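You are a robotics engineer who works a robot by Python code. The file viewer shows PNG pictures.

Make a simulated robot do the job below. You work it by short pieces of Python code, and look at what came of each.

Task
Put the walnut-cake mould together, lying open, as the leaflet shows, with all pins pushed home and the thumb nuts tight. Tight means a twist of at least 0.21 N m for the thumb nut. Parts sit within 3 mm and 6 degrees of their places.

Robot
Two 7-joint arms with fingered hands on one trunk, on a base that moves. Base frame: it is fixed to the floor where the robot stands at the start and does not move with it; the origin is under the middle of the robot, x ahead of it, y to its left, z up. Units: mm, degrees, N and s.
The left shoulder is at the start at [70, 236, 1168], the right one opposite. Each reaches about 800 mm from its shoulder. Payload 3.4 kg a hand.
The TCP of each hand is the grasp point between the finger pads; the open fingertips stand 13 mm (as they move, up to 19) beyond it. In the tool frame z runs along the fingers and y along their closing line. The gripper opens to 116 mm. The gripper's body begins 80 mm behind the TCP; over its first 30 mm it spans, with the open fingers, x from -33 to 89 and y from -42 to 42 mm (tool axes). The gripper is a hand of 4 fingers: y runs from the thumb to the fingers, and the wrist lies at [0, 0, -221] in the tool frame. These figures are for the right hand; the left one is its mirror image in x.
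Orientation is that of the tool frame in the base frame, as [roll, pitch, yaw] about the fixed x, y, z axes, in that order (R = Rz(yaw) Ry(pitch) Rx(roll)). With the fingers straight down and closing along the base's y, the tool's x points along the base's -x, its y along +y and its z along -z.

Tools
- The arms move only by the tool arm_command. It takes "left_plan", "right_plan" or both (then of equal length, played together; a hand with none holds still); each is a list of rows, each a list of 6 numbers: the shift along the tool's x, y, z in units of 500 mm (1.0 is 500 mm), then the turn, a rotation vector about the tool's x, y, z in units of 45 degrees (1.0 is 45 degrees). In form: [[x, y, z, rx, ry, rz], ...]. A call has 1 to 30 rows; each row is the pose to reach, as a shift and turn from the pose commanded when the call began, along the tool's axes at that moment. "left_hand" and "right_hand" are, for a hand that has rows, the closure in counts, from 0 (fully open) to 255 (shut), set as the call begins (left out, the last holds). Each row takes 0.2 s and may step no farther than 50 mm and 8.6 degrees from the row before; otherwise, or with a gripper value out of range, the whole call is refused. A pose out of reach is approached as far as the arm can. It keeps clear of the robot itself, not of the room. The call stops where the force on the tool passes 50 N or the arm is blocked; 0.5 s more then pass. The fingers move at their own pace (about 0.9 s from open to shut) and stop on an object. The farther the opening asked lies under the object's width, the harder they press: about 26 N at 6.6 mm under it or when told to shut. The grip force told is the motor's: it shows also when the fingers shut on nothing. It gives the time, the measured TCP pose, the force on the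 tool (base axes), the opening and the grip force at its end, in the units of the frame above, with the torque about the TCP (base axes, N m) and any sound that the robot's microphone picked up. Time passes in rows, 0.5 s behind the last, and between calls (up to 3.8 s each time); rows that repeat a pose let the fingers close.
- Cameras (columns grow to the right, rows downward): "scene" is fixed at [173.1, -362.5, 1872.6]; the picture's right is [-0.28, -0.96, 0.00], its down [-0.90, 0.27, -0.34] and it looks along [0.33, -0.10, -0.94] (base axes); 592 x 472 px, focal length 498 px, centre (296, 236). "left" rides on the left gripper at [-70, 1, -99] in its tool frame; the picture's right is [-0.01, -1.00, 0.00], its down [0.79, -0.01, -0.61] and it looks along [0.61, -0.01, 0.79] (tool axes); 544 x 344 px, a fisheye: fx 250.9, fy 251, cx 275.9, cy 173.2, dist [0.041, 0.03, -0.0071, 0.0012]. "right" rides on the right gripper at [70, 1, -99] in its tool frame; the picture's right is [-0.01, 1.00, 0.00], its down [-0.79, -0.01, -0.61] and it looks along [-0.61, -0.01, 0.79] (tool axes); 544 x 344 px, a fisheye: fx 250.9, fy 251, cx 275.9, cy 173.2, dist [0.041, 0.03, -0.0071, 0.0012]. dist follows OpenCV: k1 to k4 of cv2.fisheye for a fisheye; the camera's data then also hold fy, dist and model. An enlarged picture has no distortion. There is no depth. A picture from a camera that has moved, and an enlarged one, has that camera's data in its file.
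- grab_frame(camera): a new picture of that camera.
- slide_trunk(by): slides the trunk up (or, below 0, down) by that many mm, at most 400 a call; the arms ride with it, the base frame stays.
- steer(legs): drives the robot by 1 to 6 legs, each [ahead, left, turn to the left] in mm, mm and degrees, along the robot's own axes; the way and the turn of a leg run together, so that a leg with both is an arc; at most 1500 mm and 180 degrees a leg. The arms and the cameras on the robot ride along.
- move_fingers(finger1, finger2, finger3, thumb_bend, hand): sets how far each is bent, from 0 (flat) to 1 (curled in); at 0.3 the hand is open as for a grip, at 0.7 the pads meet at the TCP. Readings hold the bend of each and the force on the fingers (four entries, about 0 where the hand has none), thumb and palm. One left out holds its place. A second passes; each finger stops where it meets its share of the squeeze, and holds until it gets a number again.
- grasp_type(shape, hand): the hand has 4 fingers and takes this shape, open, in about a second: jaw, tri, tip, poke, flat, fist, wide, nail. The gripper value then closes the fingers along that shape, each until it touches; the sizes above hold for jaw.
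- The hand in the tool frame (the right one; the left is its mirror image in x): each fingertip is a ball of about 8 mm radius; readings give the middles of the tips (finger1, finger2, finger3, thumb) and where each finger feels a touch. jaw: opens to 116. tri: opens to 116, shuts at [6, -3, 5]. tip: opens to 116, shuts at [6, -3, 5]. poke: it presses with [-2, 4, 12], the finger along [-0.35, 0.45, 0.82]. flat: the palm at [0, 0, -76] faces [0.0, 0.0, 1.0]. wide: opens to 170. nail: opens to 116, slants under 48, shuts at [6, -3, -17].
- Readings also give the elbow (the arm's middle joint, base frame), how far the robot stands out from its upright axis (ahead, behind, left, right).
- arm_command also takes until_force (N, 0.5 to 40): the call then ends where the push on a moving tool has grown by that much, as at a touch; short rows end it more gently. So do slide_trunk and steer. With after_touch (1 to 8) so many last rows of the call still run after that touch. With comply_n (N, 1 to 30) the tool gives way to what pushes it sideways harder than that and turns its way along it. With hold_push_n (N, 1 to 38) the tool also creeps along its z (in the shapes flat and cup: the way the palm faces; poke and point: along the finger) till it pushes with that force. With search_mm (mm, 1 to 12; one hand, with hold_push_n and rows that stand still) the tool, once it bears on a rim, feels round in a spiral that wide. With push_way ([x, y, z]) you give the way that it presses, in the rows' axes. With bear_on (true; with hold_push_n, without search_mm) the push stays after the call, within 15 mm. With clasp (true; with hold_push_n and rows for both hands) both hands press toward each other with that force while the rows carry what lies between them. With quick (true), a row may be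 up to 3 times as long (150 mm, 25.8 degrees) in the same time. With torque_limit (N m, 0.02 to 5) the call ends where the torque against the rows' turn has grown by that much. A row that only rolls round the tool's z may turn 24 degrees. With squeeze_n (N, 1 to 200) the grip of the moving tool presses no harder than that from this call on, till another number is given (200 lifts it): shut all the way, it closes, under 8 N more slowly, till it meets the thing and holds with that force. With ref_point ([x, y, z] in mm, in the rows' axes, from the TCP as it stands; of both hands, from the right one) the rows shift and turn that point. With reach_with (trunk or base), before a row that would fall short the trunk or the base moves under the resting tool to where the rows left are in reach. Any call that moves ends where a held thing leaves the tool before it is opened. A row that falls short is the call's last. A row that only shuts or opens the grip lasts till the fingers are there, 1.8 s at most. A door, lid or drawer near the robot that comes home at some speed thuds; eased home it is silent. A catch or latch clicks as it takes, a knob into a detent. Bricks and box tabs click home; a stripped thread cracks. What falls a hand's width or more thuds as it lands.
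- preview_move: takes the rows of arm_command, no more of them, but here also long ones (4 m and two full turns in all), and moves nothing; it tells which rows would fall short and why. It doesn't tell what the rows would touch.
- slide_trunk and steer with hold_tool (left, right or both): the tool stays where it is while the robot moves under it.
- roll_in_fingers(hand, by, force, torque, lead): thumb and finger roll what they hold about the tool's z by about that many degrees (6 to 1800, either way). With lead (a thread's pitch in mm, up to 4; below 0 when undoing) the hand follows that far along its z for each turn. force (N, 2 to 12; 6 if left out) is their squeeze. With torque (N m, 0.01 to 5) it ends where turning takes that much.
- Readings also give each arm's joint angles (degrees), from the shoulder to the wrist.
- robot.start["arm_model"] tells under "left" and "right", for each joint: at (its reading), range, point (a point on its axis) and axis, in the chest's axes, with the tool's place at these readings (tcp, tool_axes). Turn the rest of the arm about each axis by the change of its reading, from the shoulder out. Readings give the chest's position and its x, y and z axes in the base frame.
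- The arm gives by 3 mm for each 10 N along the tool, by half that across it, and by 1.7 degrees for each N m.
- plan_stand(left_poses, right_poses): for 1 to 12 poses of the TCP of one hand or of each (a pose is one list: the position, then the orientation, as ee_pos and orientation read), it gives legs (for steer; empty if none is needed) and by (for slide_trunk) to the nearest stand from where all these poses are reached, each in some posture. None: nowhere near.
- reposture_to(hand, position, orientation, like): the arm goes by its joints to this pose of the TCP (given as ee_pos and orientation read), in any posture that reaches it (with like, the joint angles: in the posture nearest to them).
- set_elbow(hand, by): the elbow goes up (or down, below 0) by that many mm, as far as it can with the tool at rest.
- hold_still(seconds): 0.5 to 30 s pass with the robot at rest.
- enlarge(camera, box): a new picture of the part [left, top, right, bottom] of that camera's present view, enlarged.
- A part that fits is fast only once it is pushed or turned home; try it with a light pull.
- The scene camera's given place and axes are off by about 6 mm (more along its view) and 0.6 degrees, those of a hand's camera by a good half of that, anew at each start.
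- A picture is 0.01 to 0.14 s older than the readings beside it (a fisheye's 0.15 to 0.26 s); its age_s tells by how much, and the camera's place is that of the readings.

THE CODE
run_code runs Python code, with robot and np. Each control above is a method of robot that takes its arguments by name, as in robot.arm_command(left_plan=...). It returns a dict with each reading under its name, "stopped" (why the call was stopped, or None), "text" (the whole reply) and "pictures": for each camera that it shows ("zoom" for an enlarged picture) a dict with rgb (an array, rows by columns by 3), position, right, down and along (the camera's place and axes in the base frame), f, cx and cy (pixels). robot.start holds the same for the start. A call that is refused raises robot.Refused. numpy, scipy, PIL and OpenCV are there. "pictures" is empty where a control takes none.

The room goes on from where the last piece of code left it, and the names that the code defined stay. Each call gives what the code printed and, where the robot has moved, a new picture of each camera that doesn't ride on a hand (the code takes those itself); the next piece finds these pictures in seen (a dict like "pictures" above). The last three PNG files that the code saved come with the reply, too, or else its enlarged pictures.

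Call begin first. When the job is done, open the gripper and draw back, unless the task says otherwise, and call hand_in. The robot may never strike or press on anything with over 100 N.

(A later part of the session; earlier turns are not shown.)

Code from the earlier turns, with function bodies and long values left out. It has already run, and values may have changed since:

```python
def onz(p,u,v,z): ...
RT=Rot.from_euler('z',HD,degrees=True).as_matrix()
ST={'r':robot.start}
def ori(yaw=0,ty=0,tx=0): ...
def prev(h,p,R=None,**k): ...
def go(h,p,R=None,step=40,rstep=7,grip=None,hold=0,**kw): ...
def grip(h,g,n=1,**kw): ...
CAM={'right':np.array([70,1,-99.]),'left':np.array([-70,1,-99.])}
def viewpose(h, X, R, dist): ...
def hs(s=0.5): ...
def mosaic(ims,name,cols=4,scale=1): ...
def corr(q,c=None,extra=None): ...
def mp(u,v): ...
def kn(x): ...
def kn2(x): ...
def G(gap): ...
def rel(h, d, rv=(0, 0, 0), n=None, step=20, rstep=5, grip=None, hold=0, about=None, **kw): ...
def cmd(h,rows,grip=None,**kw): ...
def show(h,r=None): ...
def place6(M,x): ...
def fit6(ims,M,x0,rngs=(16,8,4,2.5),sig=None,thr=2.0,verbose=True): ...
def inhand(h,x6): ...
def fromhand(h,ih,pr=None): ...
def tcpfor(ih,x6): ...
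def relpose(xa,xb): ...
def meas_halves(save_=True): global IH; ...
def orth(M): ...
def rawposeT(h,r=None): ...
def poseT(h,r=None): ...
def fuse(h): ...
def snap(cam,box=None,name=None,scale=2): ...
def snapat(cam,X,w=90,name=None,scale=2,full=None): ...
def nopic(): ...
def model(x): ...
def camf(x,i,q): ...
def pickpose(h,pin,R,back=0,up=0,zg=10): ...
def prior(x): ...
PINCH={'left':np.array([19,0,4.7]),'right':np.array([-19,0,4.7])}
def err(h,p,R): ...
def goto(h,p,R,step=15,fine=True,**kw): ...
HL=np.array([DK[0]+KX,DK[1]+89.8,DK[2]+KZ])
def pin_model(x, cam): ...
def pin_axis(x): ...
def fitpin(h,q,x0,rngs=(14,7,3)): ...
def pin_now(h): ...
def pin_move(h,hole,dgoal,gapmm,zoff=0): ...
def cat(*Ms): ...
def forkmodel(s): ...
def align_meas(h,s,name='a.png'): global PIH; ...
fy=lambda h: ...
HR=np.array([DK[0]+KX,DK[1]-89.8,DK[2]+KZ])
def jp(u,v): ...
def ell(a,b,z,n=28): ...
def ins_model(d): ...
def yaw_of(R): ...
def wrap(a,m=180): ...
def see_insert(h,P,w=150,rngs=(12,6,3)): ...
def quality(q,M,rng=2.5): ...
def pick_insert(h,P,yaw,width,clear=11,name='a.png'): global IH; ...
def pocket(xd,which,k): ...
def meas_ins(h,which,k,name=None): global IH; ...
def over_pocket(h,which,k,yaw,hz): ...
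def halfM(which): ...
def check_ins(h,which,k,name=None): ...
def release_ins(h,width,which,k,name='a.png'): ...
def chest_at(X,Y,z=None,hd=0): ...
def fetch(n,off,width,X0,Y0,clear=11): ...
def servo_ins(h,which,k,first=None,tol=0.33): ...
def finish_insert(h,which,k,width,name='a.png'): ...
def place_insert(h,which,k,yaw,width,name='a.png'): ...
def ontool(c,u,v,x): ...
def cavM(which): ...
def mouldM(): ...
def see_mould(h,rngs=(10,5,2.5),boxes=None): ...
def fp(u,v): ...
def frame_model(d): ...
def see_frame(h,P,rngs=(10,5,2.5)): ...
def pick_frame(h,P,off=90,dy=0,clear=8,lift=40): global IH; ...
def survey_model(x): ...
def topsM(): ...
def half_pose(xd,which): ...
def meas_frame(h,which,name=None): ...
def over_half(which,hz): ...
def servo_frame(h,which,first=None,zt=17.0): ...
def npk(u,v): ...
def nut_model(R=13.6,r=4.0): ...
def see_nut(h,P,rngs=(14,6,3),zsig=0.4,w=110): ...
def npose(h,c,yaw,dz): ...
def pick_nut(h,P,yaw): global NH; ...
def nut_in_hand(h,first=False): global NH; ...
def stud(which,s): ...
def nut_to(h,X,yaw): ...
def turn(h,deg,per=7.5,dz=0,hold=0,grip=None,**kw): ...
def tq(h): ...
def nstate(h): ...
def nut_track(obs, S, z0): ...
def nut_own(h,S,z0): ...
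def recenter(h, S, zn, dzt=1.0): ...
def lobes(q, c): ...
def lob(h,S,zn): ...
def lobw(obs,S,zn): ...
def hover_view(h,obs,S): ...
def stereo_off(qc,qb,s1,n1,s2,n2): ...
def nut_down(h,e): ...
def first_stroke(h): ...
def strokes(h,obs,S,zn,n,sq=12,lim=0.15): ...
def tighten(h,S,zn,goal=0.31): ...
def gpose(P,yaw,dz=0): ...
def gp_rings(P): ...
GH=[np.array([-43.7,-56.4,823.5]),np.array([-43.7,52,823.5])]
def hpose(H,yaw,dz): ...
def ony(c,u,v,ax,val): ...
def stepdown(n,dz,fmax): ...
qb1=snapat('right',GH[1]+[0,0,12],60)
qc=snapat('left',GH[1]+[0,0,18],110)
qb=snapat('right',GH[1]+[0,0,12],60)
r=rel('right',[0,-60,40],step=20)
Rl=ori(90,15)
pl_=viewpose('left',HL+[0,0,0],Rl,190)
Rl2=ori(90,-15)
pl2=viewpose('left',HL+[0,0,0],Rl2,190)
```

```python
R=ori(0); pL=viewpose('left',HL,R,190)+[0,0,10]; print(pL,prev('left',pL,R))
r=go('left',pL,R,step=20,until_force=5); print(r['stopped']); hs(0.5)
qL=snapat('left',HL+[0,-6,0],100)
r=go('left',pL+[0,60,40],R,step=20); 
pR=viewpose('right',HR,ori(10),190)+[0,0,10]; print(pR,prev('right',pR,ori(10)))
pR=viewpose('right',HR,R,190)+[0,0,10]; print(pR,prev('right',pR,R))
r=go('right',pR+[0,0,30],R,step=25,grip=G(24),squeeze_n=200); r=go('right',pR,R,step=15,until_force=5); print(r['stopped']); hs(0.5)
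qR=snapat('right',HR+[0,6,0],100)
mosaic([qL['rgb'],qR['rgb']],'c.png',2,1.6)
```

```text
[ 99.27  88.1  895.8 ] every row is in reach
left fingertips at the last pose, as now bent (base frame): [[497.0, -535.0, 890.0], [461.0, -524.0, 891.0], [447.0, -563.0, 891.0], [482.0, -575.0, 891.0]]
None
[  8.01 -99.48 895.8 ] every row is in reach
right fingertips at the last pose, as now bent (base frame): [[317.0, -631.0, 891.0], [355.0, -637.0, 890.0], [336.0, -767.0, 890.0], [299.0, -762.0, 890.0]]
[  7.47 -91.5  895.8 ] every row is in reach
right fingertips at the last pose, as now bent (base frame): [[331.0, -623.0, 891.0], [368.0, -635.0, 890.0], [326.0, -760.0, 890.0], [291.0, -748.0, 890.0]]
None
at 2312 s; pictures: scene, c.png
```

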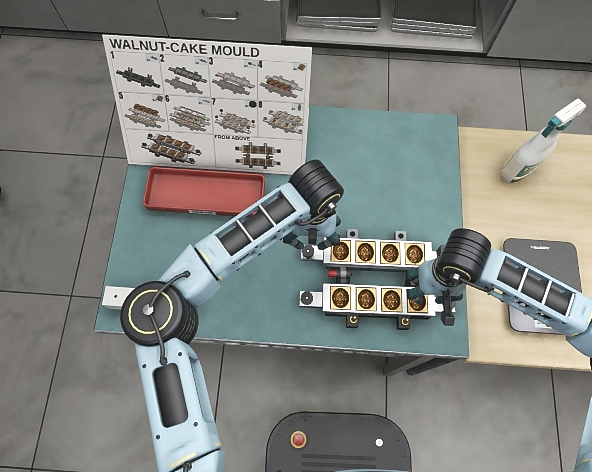

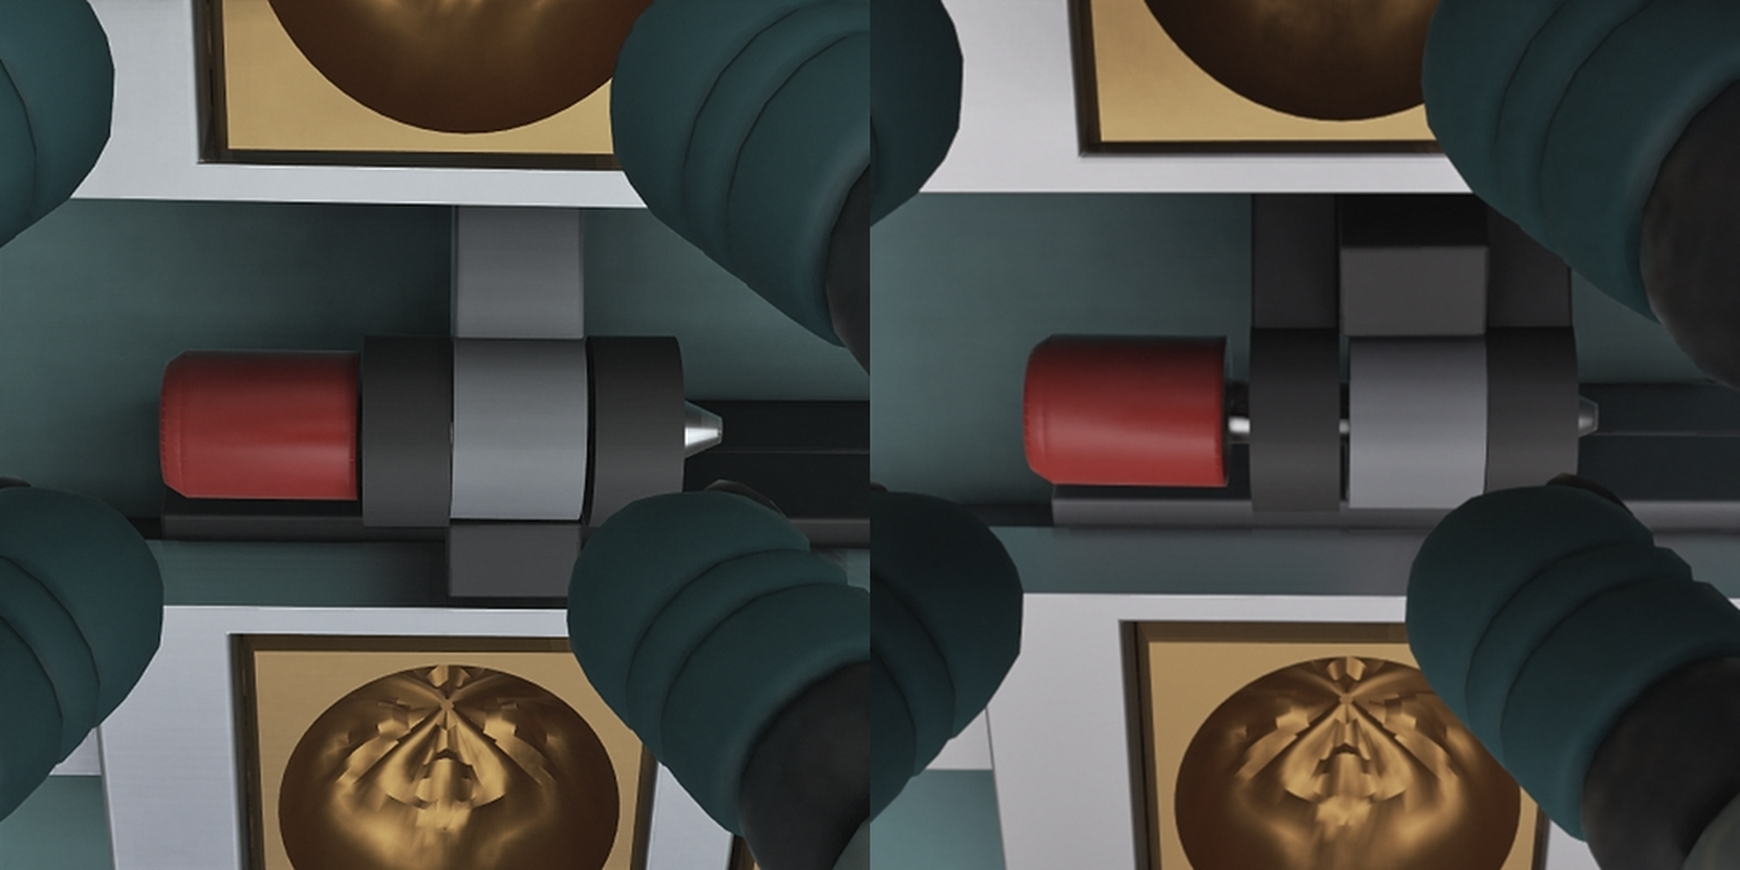

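```python
cl,cr=corr(qL),corr(qR)
EL=onz(cl,161/1.6,425/1.6,834.7); ER=onz(cr,(1023-870)/1.6,412/1.6,834.7)
print('head ends',EL,ER,'frame ends',onz(cl,97/1.6,730/1.6,834.3),onz(cr,(987-870)/1.6,715/1.6,834.3))
print('frame edges',onz(cl,300/1.6,203/1.6,834.3),onz(cl,300/1.6,606/1.6,834.3))
R9=ori(90)
tL=np.array([EL[0],EL[1]+8+8,835.5])-R9@PINCH['left']; tR=np.array([ER[0],ER[1]-8-8,835.5])-R9@PINCH['right']
print(tL,tR)
r=rel('right',[0,0,35],step=20)
for h,t in (('left',tL),('right',tR)):
    print(prev(h,t+[0,0,90],R9)); print(prev(h,t,R9))
```

```text
head ends [ 54.29 106.59 834.7 ] [  50.67 -112.65  834.7 ] frame ends [ 14.37 115.97 834.3 ] [  89.2 -119.9  834.3]
frame edges [ 78.02  92.9  834.3 ] [ 31.67  94.1  834.3 ]
[ 54.29 141.59 840.2 ] [  50.67 -147.65  840.2 ]
every row is in reach
left fingertips at the last pose, as now bent (base frame): [[432.0, -459.0, 926.0], [421.0, -495.0, 926.0], [461.0, -509.0, 926.0], [472.0, -473.0, 927.0]]
every row is in reach
left fingertips at the last pose, as now bent (base frame): [[432.0, -459.0, 836.0], [421.0, -495.0, 836.0], [461.0, -508.0, 836.0], [472.0, -473.0, 837.0]]
every row is in reach
right fingertips at the last pose, as now bent (base frame): [[327.0, -769.0, 926.0], [339.0, -733.0, 926.0], [377.0, -746.0, 926.0], [366.0, -781.0, 926.0]]
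every row is in reach
right fingertips at the last pose, as now bent (base frame): [[328.0, -769.0, 836.0], [340.0, -733.0, 836.0], [377.0, -746.0, 836.0], [366.0, -781.0, 836.0]]
at 2313 s; pictures: scene
```

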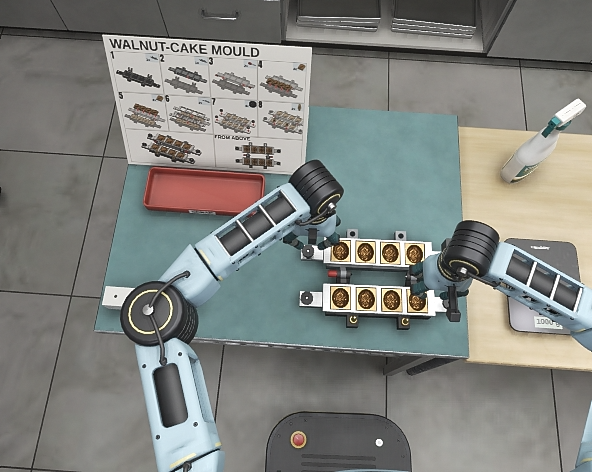

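```python
tL[0]=53.4; tR[0]=53.0
r=go('left',tL+[0,0,90],R9,step=25,rstep=6,grip=255,squeeze_n=12); print(r['stopped'])
r=go('right',tR+[0,0,90],R9,step=25,rstep=6,grip=255,squeeze_n=12); print(r['stopped']); hs(0.5)
r=goto('left',tL+[0,0,25],R9,step=12,until_force=3); print(r['stopped']); show('left')
r=goto('right',tR+[0,0,25],R9,step=12,until_force=3); print(r['stopped']); show('right')
qL=snapat('left',[53.4,115,840],190); qR=snapat('right',[53.4,-120,840],190)
mosaic([qL['rgb'],qR['rgb']],'c.png',2,1.6)
```

```text
None
None
None
left T [ 52.2 141.2 864.6] eul [179.9   0.1 -89.9] F [-0.2 -0.5  0.1] M [-0.04 -0.03  0.02] gap 0.2 ff [0.0, 0.0, 0.0, 0.0]
None
right T [  51.9 -148.   864.9] eul [179.6  -0.2 -90.2] F [-0.5 -0.4 -0.1] M [ 0.03 -0.01  0.  ] gap 0.0 ff [0.0, 0.0, 0.0, 0.0]
at 2328 s; pictures: scene, c.png
```

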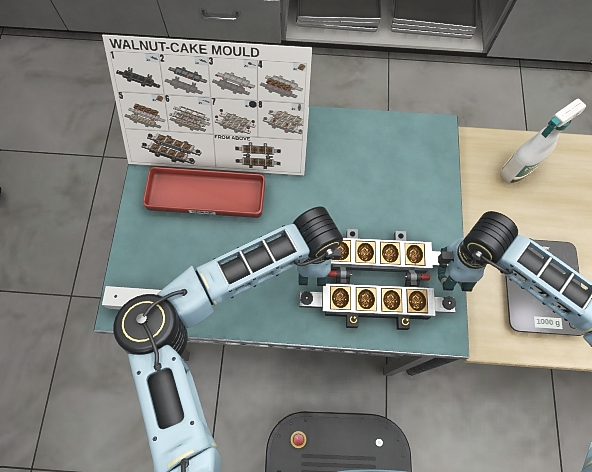

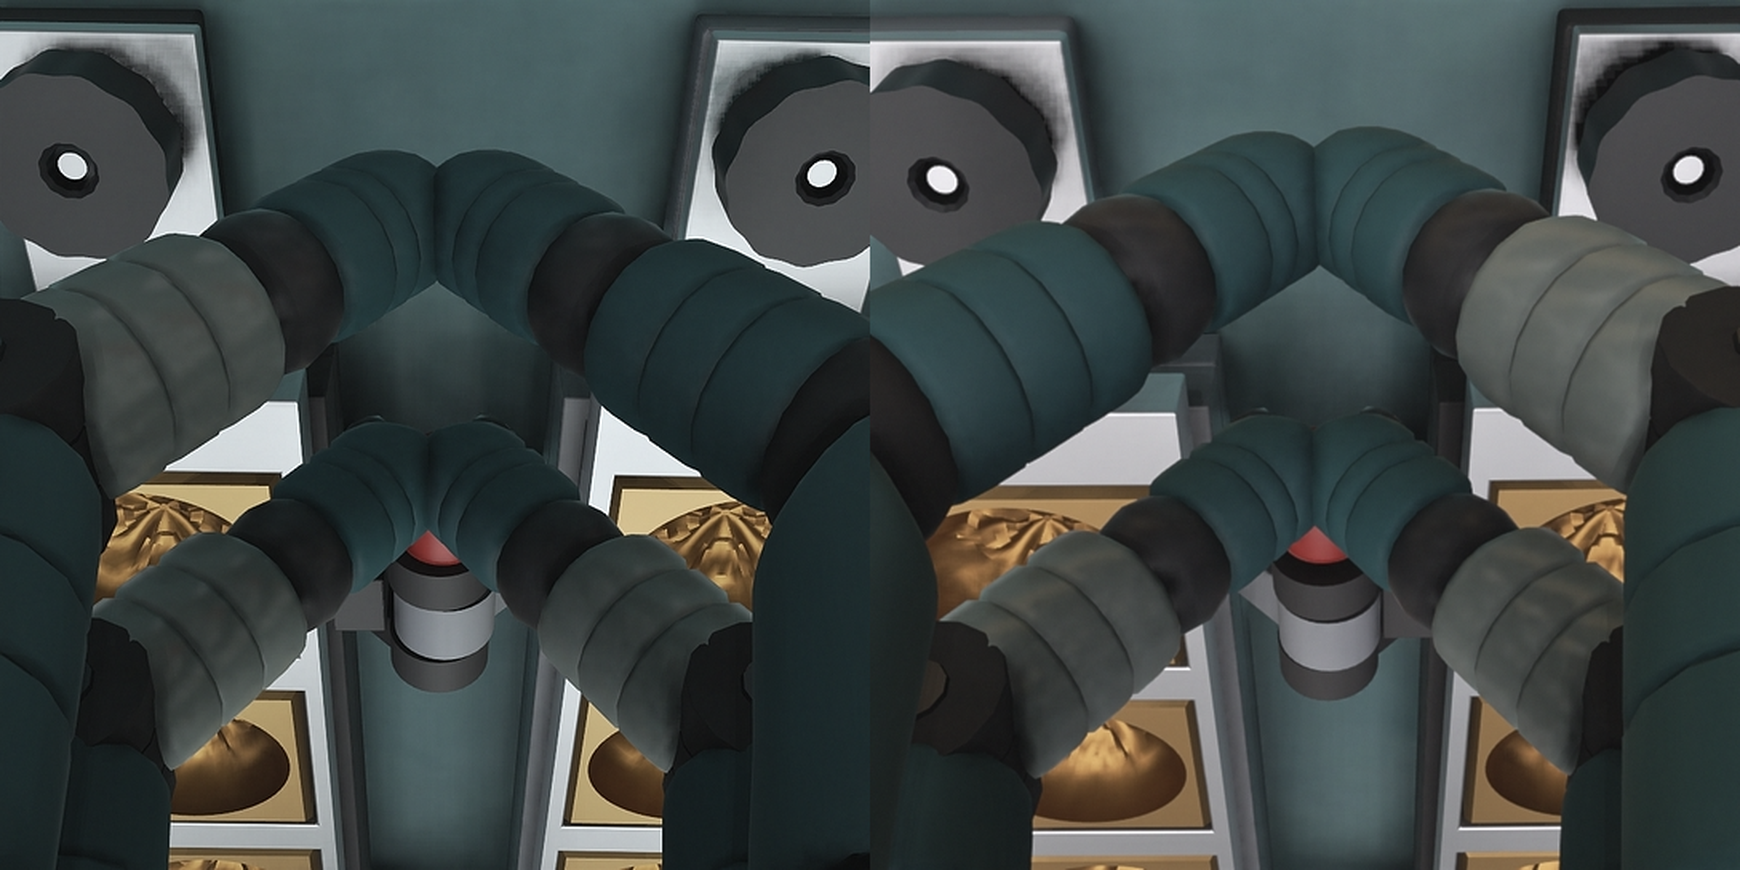

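```python
r=rel('left',[2.0,0,-12],step=6,until_force=3); print(r['stopped'])
r=rel('left',[0,0,-12.5],step=3,until_force=2.5); print(r['stopped']); hs(0.5); show('left')
r=rel('right',[-0.8,0,-12],step=6,until_force=3); print(r['stopped'])
r=rel('right',[0,0,-12.5],step=3,until_force=2.5); print(r['stopped']); hs(0.5); show('right')
qL=snapat('left',[53.4,115,840],190); qR=snapat('right',[53.4,-120,840],190)
mosaic([qL['rgb'],qR['rgb']],'c.png',2,1.6)
qs=snapat('scene',(HL+HR)/2,150,'a.png',2)
```

```text
None
None
left T [ 53.7 142.3 841. ] eul [-180.     0.2  -90.1] F [-0.3 -0.4  0.1] M [0.01 0.01 0.01] gap 0.2 ff [0.0, 0.0, 0.0, 0.0]
None
None
right T [  52.9 -147.2  840.8] eul [179.6  -0.2 -90. ] F [-0.5  1.1 -0.1] M [ 0.02  0.03 -0.01] gap 0.0 ff [0.1, 0.0, 0.0, 0.0]
at 2334 s; pictures: scene, c.png, a.png
```

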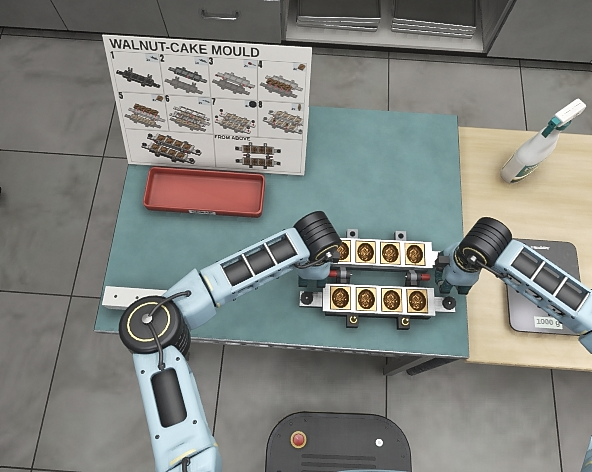

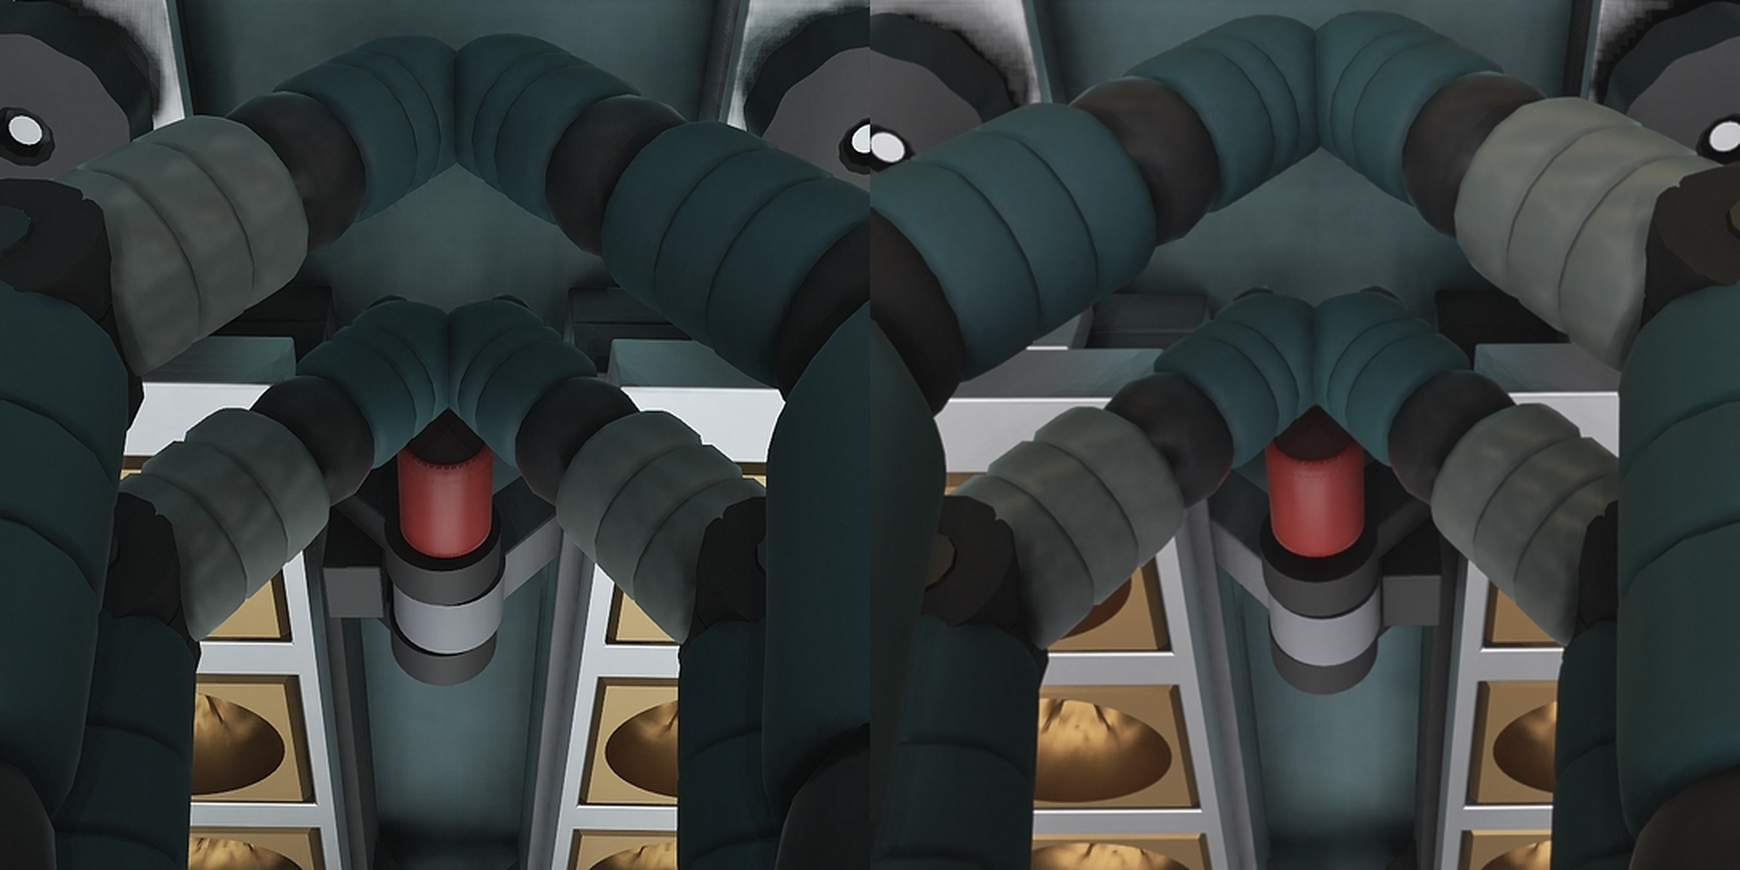

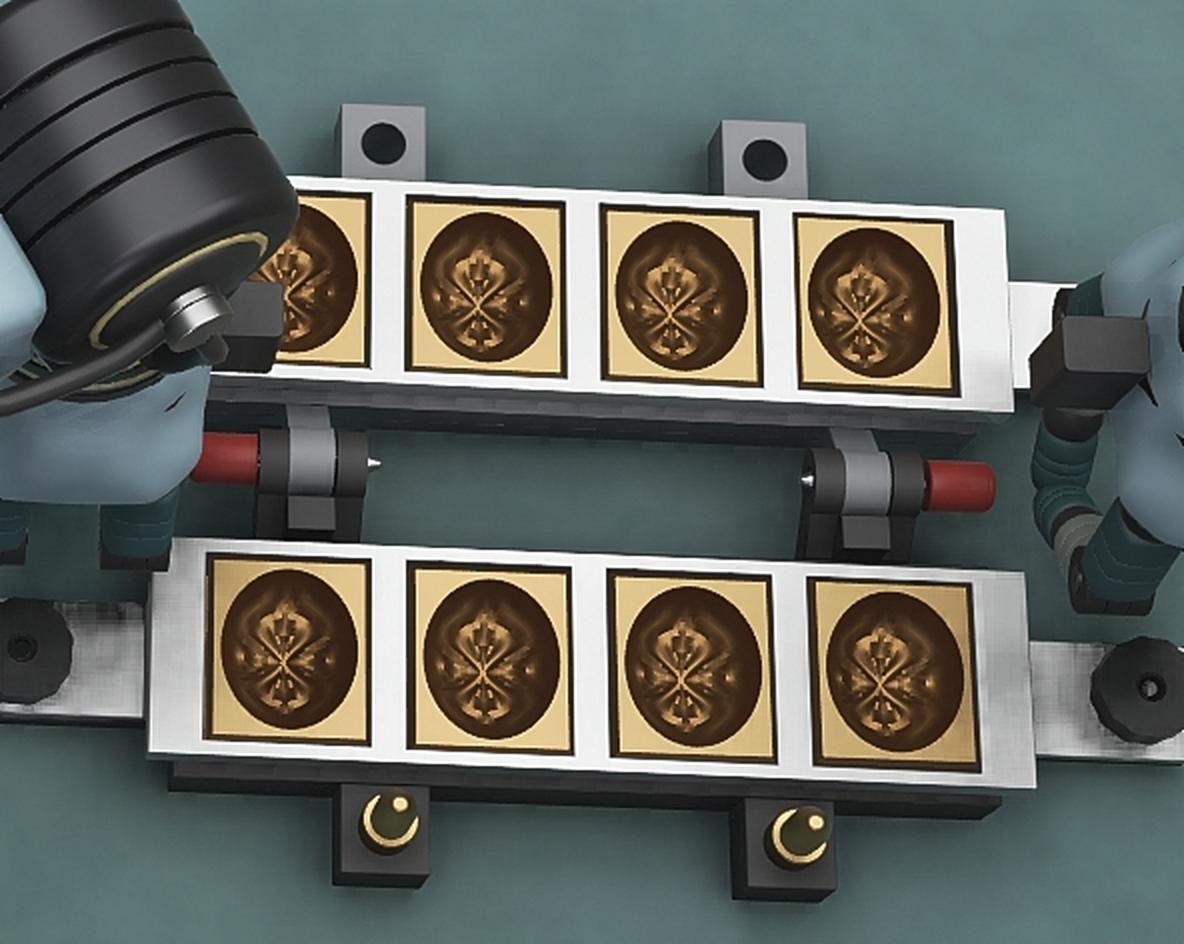

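```python
def mfs(r): return np.array(r['left_mean force'])@RT, np.array(r['right_mean force'])@RT
def st(h,dy):
    r=rel(h,[0,dy,0],n=1,hold=3); 
    try: a,b=mfs(r)
    except KeyError:
        hs(0.5); a,b=mfs(ST['r'])
    print(h,poseT(h)[0].round(1),'L',a.round(1),'R',b.round(1),r['stopped'] or '')
    return a,b
r=rel('left',[0,-5,0],step=2.5,until_force=3); print(r['stopped'])
for i in range(7):
    a,b=st('left',-1.2)
    if a[1]>2: break
r=rel('right',[0,5,0],step=2.5,until_force=3); print(r['stopped'])
for i in range(8):
    a,b=st('right',1.2)
    if b[1]<-3: break
hs(0.5)
qs=snapat('scene',(HL+HR)/2,150,'a.png',2)
```

```text
None
left [ 55.1 136.5 839.7] L [-0.   0.1 -0. ] R [-0.   0.2  0. ] 
left [ 55.1 136.2 840.1] L [0.4 0.1 0.3] R [-0.1 -0.2 -0.3] 
left [ 54.6 134.  840. ] L [ 0.3 -0.1 -0.4] R [ 0.2 -0.5 -0.1] 
left [ 54.6 131.9 840.9] L [ 0.1  0.2 -0.4] R [ 0.1 -0.1  0.4] 
left [ 54.2 132.  839.4] L [-0.   1.5  0.7] R [0.  0.1 0.1] 
left [ 54.5 131.1 840. ] L [0.8 2.8 0.3] R [-0.2 -0.5 -0.1] 
None
right [  50.9 -141.9  840.5] L [0.8 3.1 0.5] R [-0.1  0.1  0.2] 
right [  51.4 -140.5  840. ] L [1.1 3.1 0.1] R [-0.3  0.2  0.3] 
right [  51.4 -139.   840.9] L [ 0.7  3.  -0.2] R [ 0.  -0.1  0.6] 
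right [  51.8 -139.2  841.5] L [0.9 3.3 0.4] R [ 0.  -0.1  0.1] 
right [  52.1 -137.1  839.4] L [0.6 3.1 0.1] R [ 0.3 -0.5  0.1] 
right [  50.5 -136.1  840.3] L [ 0.6  2.9 -0.1] R [-0.   0.2  0. ] 
right [  51.2 -135.6  841.1] L [ 0.7  3.3 -0.1] R [-0.5 -0.4  0.3] 
right [  50.8 -134.2  839.7] L [ 0.9  3.7 -0. ] R [ 0.2 -2.5  0.2]
at 2349 s; pictures: scene, a.png
```

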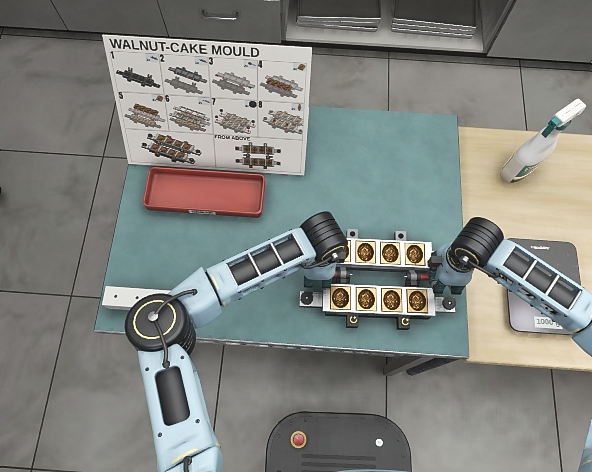

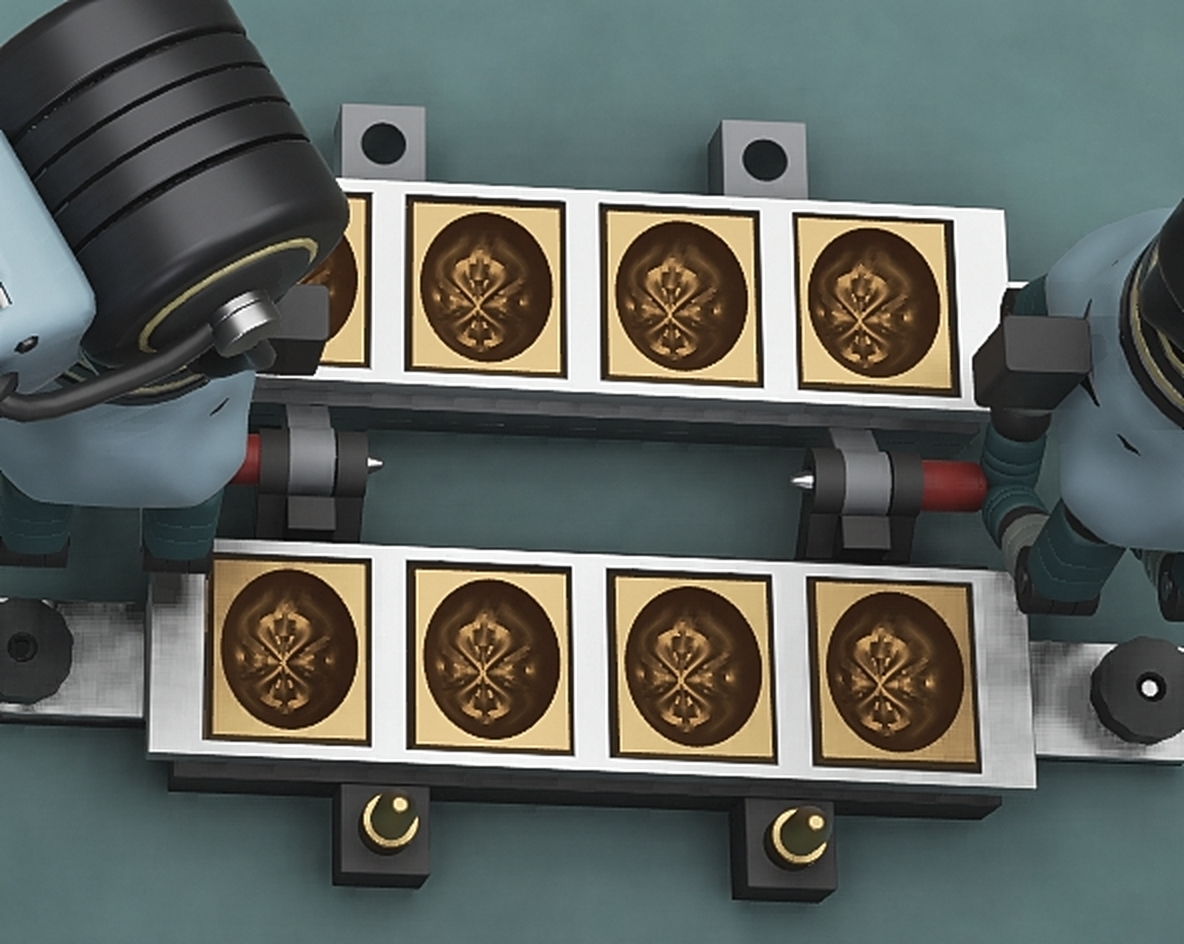

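```python
a,b=st('right',1.0)
for i in range(16):
    if a[1]<-b[1]: a,b=st('left',-1.2)
    else: a,b=st('right',1.2)
    if min(a[1],-b[1])>14 or max(a[1],-b[1])>20 or max(abs(a[0]),abs(b[0]),abs(a[2]),abs(b[2]))>5: break
hs(0.5)
qs=snapat('scene',(HL+HR)/2,150,'a.png',2)
```

```text
right [  50.7 -133.8  839.3] L [ 1.   4.1 -0.3] R [-0.1 -4.8  1.2] 
left [ 53.4 131.2 841.3] L [ 0.7  5.9 -0.2] R [-0.5 -5.9  1.4] 
right [  51.9 -133.2  839.9] L [ 0.3  7.4 -0.3] R [-1.5 -8.2  0.8] 
left [ 53.5 130.9 840.9] L [-0.   9.3  1.1] R [-1.  -8.1  1.5] 
right [  51.7 -133.1  840.2] L [-0.4 10.2  1.4] R [-0.4 -9.8  0.4] 
right [  51.7 -132.8  840.2] L [-0.1 11.   1.1] R [ -1.7 -12.4   1.3] 
left [ 53.6 130.7 839.8] L [-0.5 13.4  2.2] R [ -0.9 -13.6   0.5] 
left [ 53.7 130.5 840. ] L [-1.3 15.2  1.6] R [ -0.9 -13.9   0.6] 
right [  50.7 -133.1  840.2] L [-1.  16.   1.1] R [ -1.6 -16.3   1.9]
at 2358 s; pictures: scene, a.png
```

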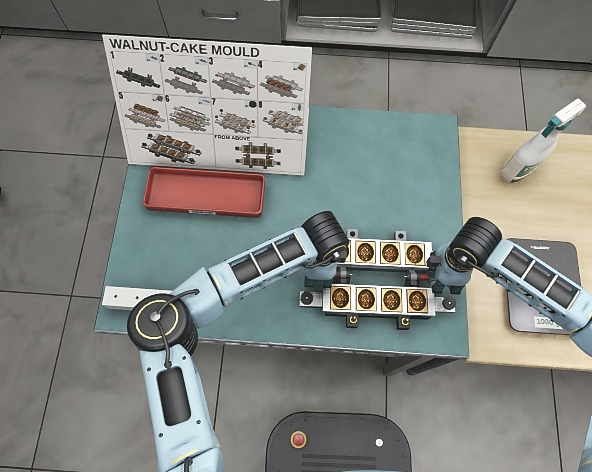

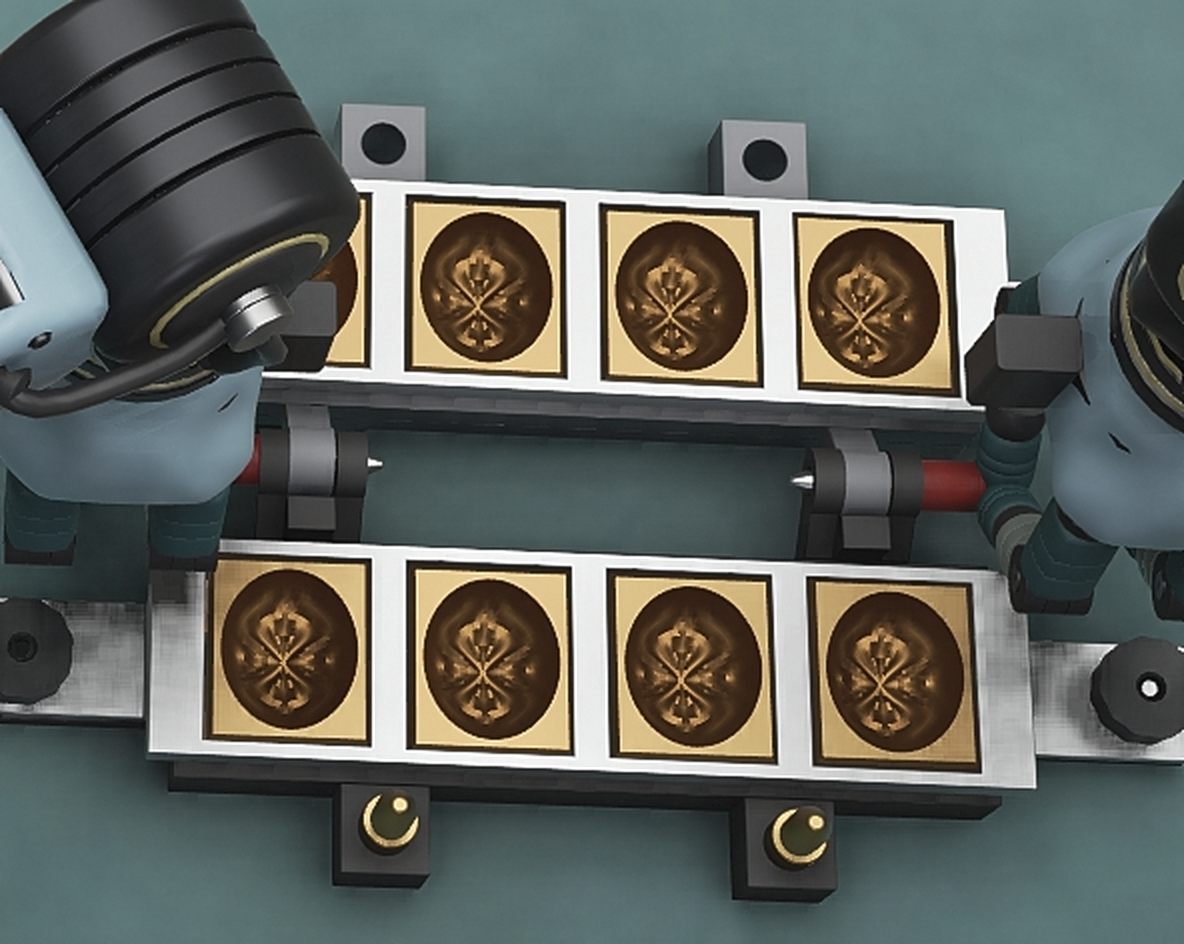

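```python
for i in range(4):
    a,b=st('left',1.8); a,b=st('right',-1.8)
r=rel('left',[0,8,0],step=4); r=rel('right',[0,-8,0],step=4); hs(0.5); show('left'); show('right')
r=rel('left',[0,0,30],step=8,until_force=4); print(r['stopped']); r=rel('right',[0,0,30],step=8,until_force=4); print(r['stopped'])
r=rel('left',[0,0,60],step=20); r=rel('right',[0,0,60],step=20); hs(0.5)
R=ori(0)
r=go('left',pL+[0,0,35],R,step=20,grip=G(40),squeeze_n=200); r=go('left',pL,R,step=15,until_force=5); print(r['stopped']); hs(0.5)
qL=snapat('left',HL+[0,-6,0],100)
r=go('left',pL+[0,60,40],R,step=20)
r=go('right',pR+[0,0,35],R,step=20,grip=G(40),squeeze_n=200); r=go('right',pR,R,step=15,until_force=5); print(r['stopped']); hs(0.5)
qR=snapat('right',HR+[0,6,0],100)
mosaic([qL['rgb'],qR['rgb']],'c.png',2,1.6)
```

```text
left [ 53.7 130.6 840. ] L [-1.1 13.5  0.6] R [ -1.6 -15.7   1.7] 
right [  50.5 -133.3  840.2] L [-0.9 12.   0.5] R [ -1.5 -13.9   0.8] 
left [ 53.6 131.  840.2] L [-0.5  8.1 -0.2] R [ -1.1 -12.3   2. ] 
right [  50.5 -133.7  840.4] L [-0.5  6.8 -0. ] R [-0.8 -7.9  0.3] 
left [ 56.  131.4 840.7] L [-0.2  4.2 -0.3] R [-0.4 -7.2  0.5] 
right [  51.1 -133.8  840.5] L [-0.4  3.3 -0.4] R [ 0.  -4.3  0.4] 
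left [ 54.2 131.4 840.8] L [ 0.1  1.7 -0.4] R [-0.4 -3.2  1. ] 
right [  51.3 -135.9  840.3] L [0.1 0.8 0.1] R [-0.6 -0.5  0.2] 
left T [ 53.3 140.6 841.1] eul [179.9   0.  -89.9] F [-0.4  1.   0.1] M [ 0.04 -0.01 -0.03] gap 0.2 ff [0.0, 0.1, 0.0, 0.0]
right T [  51.8 -142.5  840.1] eul [179.6  -0.2 -90. ] F [ 0.4 -0.1  0.4] M [0.01 0.   0.  ] gap 0.0 ff [0.0, 0.0, 0.0, 0.0]
None
None
None
None
at 2385 s; pictures: scene, c.png
```

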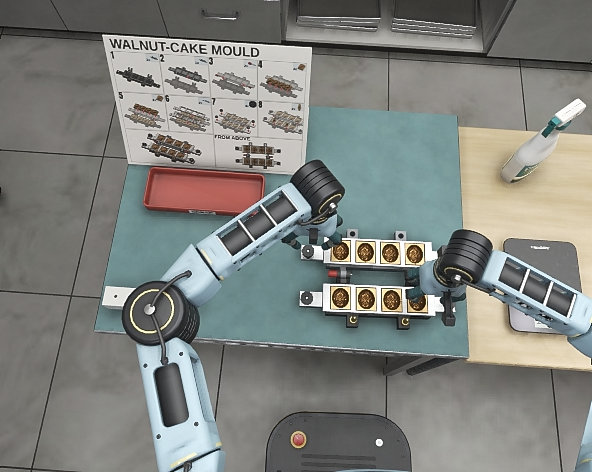

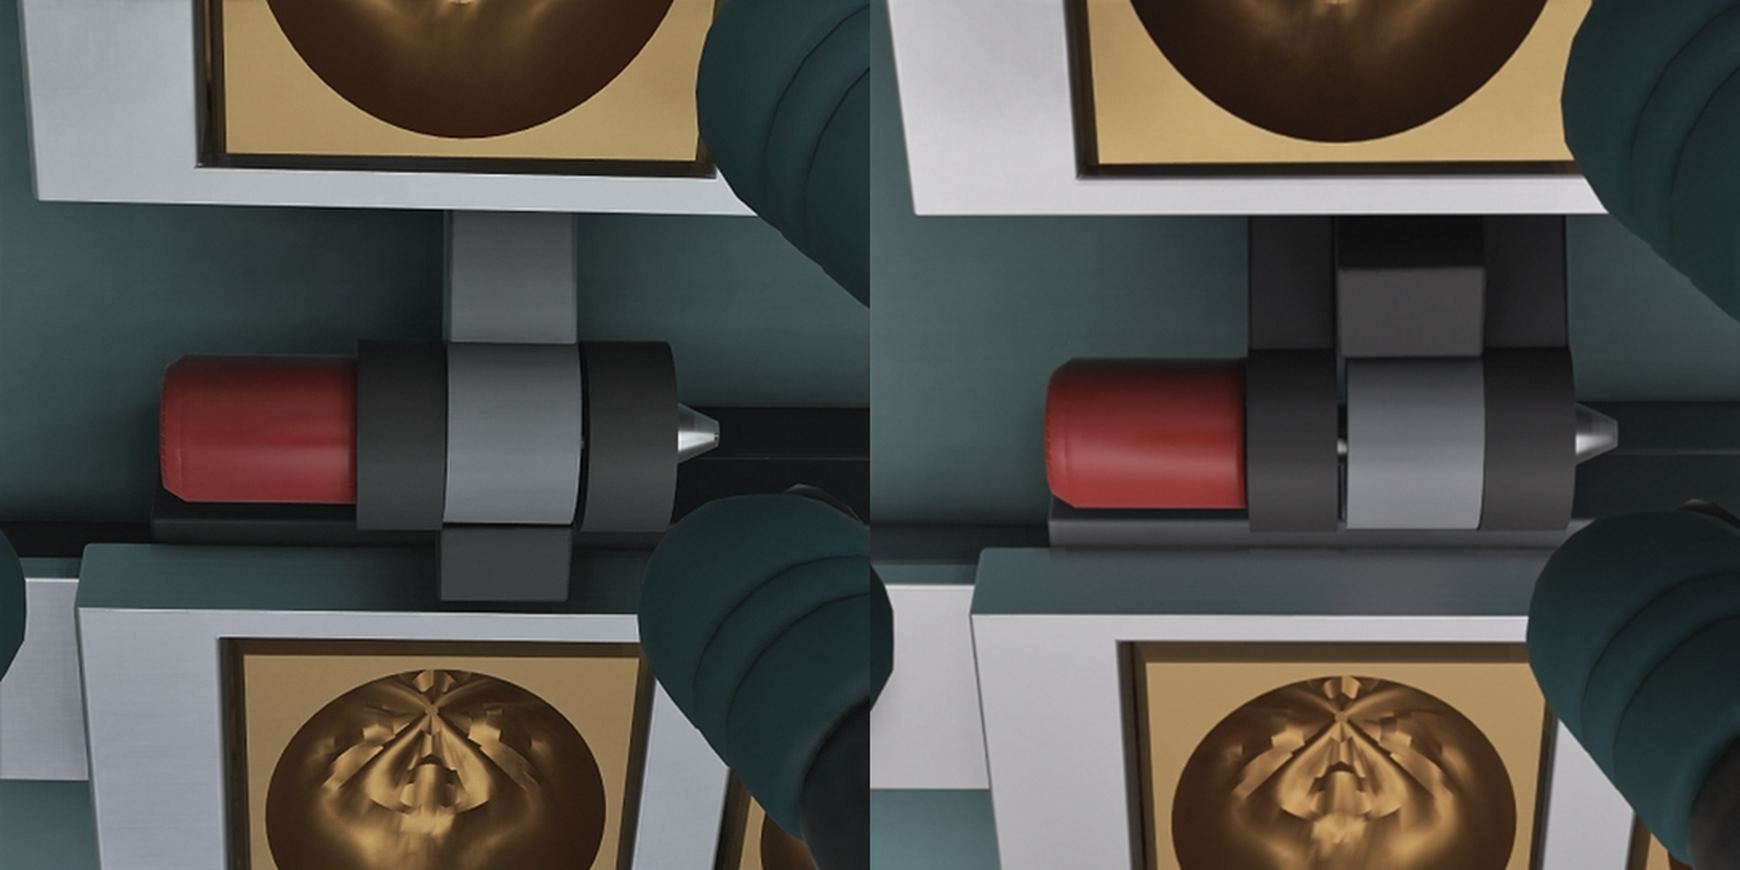

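```python
qR0=snapat('right',HR+[0,6,0],70); hs(30); qR1=snapat('right',HR+[0,6,0],70)
mosaic([qR0['rgb'],qR1['rgb']],'c.png',2,1.4)
r=rel('right',[0,0,70],step=20); r=rel('left',[0,0,40],step=20)
r=go('right',[-90,-260,1010],ori(30),step=30,grip=0,squeeze_n=200); print(r['stopped'])
r=go('left',[-60,300,1010],ori(30),step=30,grip=0,squeeze_n=200); print(r['stopped']); hs(1.0); show('left'); show('right')
qs=snapat('scene',(HL+HR)/2,175,'a.png',2.4)
q2=snap('scene',[222,132,300,178],'b.png',2)
```

```text
None
None
left T [ -59.   300.1 1008.5] eul [-179.9   -0.2 -150.3] F [0.6 0.4 1. ] M [0.01 0.01 0.  ] gap 115.3 ff [0.0, 0.1, 0.1, 0.0]
right T [ -89.2 -258.6 1009.1] eul [ 179.4    0.1 -150. ] F [0.4 0.7 0.8] M [-0.01  0.02 -0.04] gap 115.4 ff [0.0, 0.0, 0.0, 0.0]
at 2422 s; pictures: scene, c.png, a.png, b.png
```

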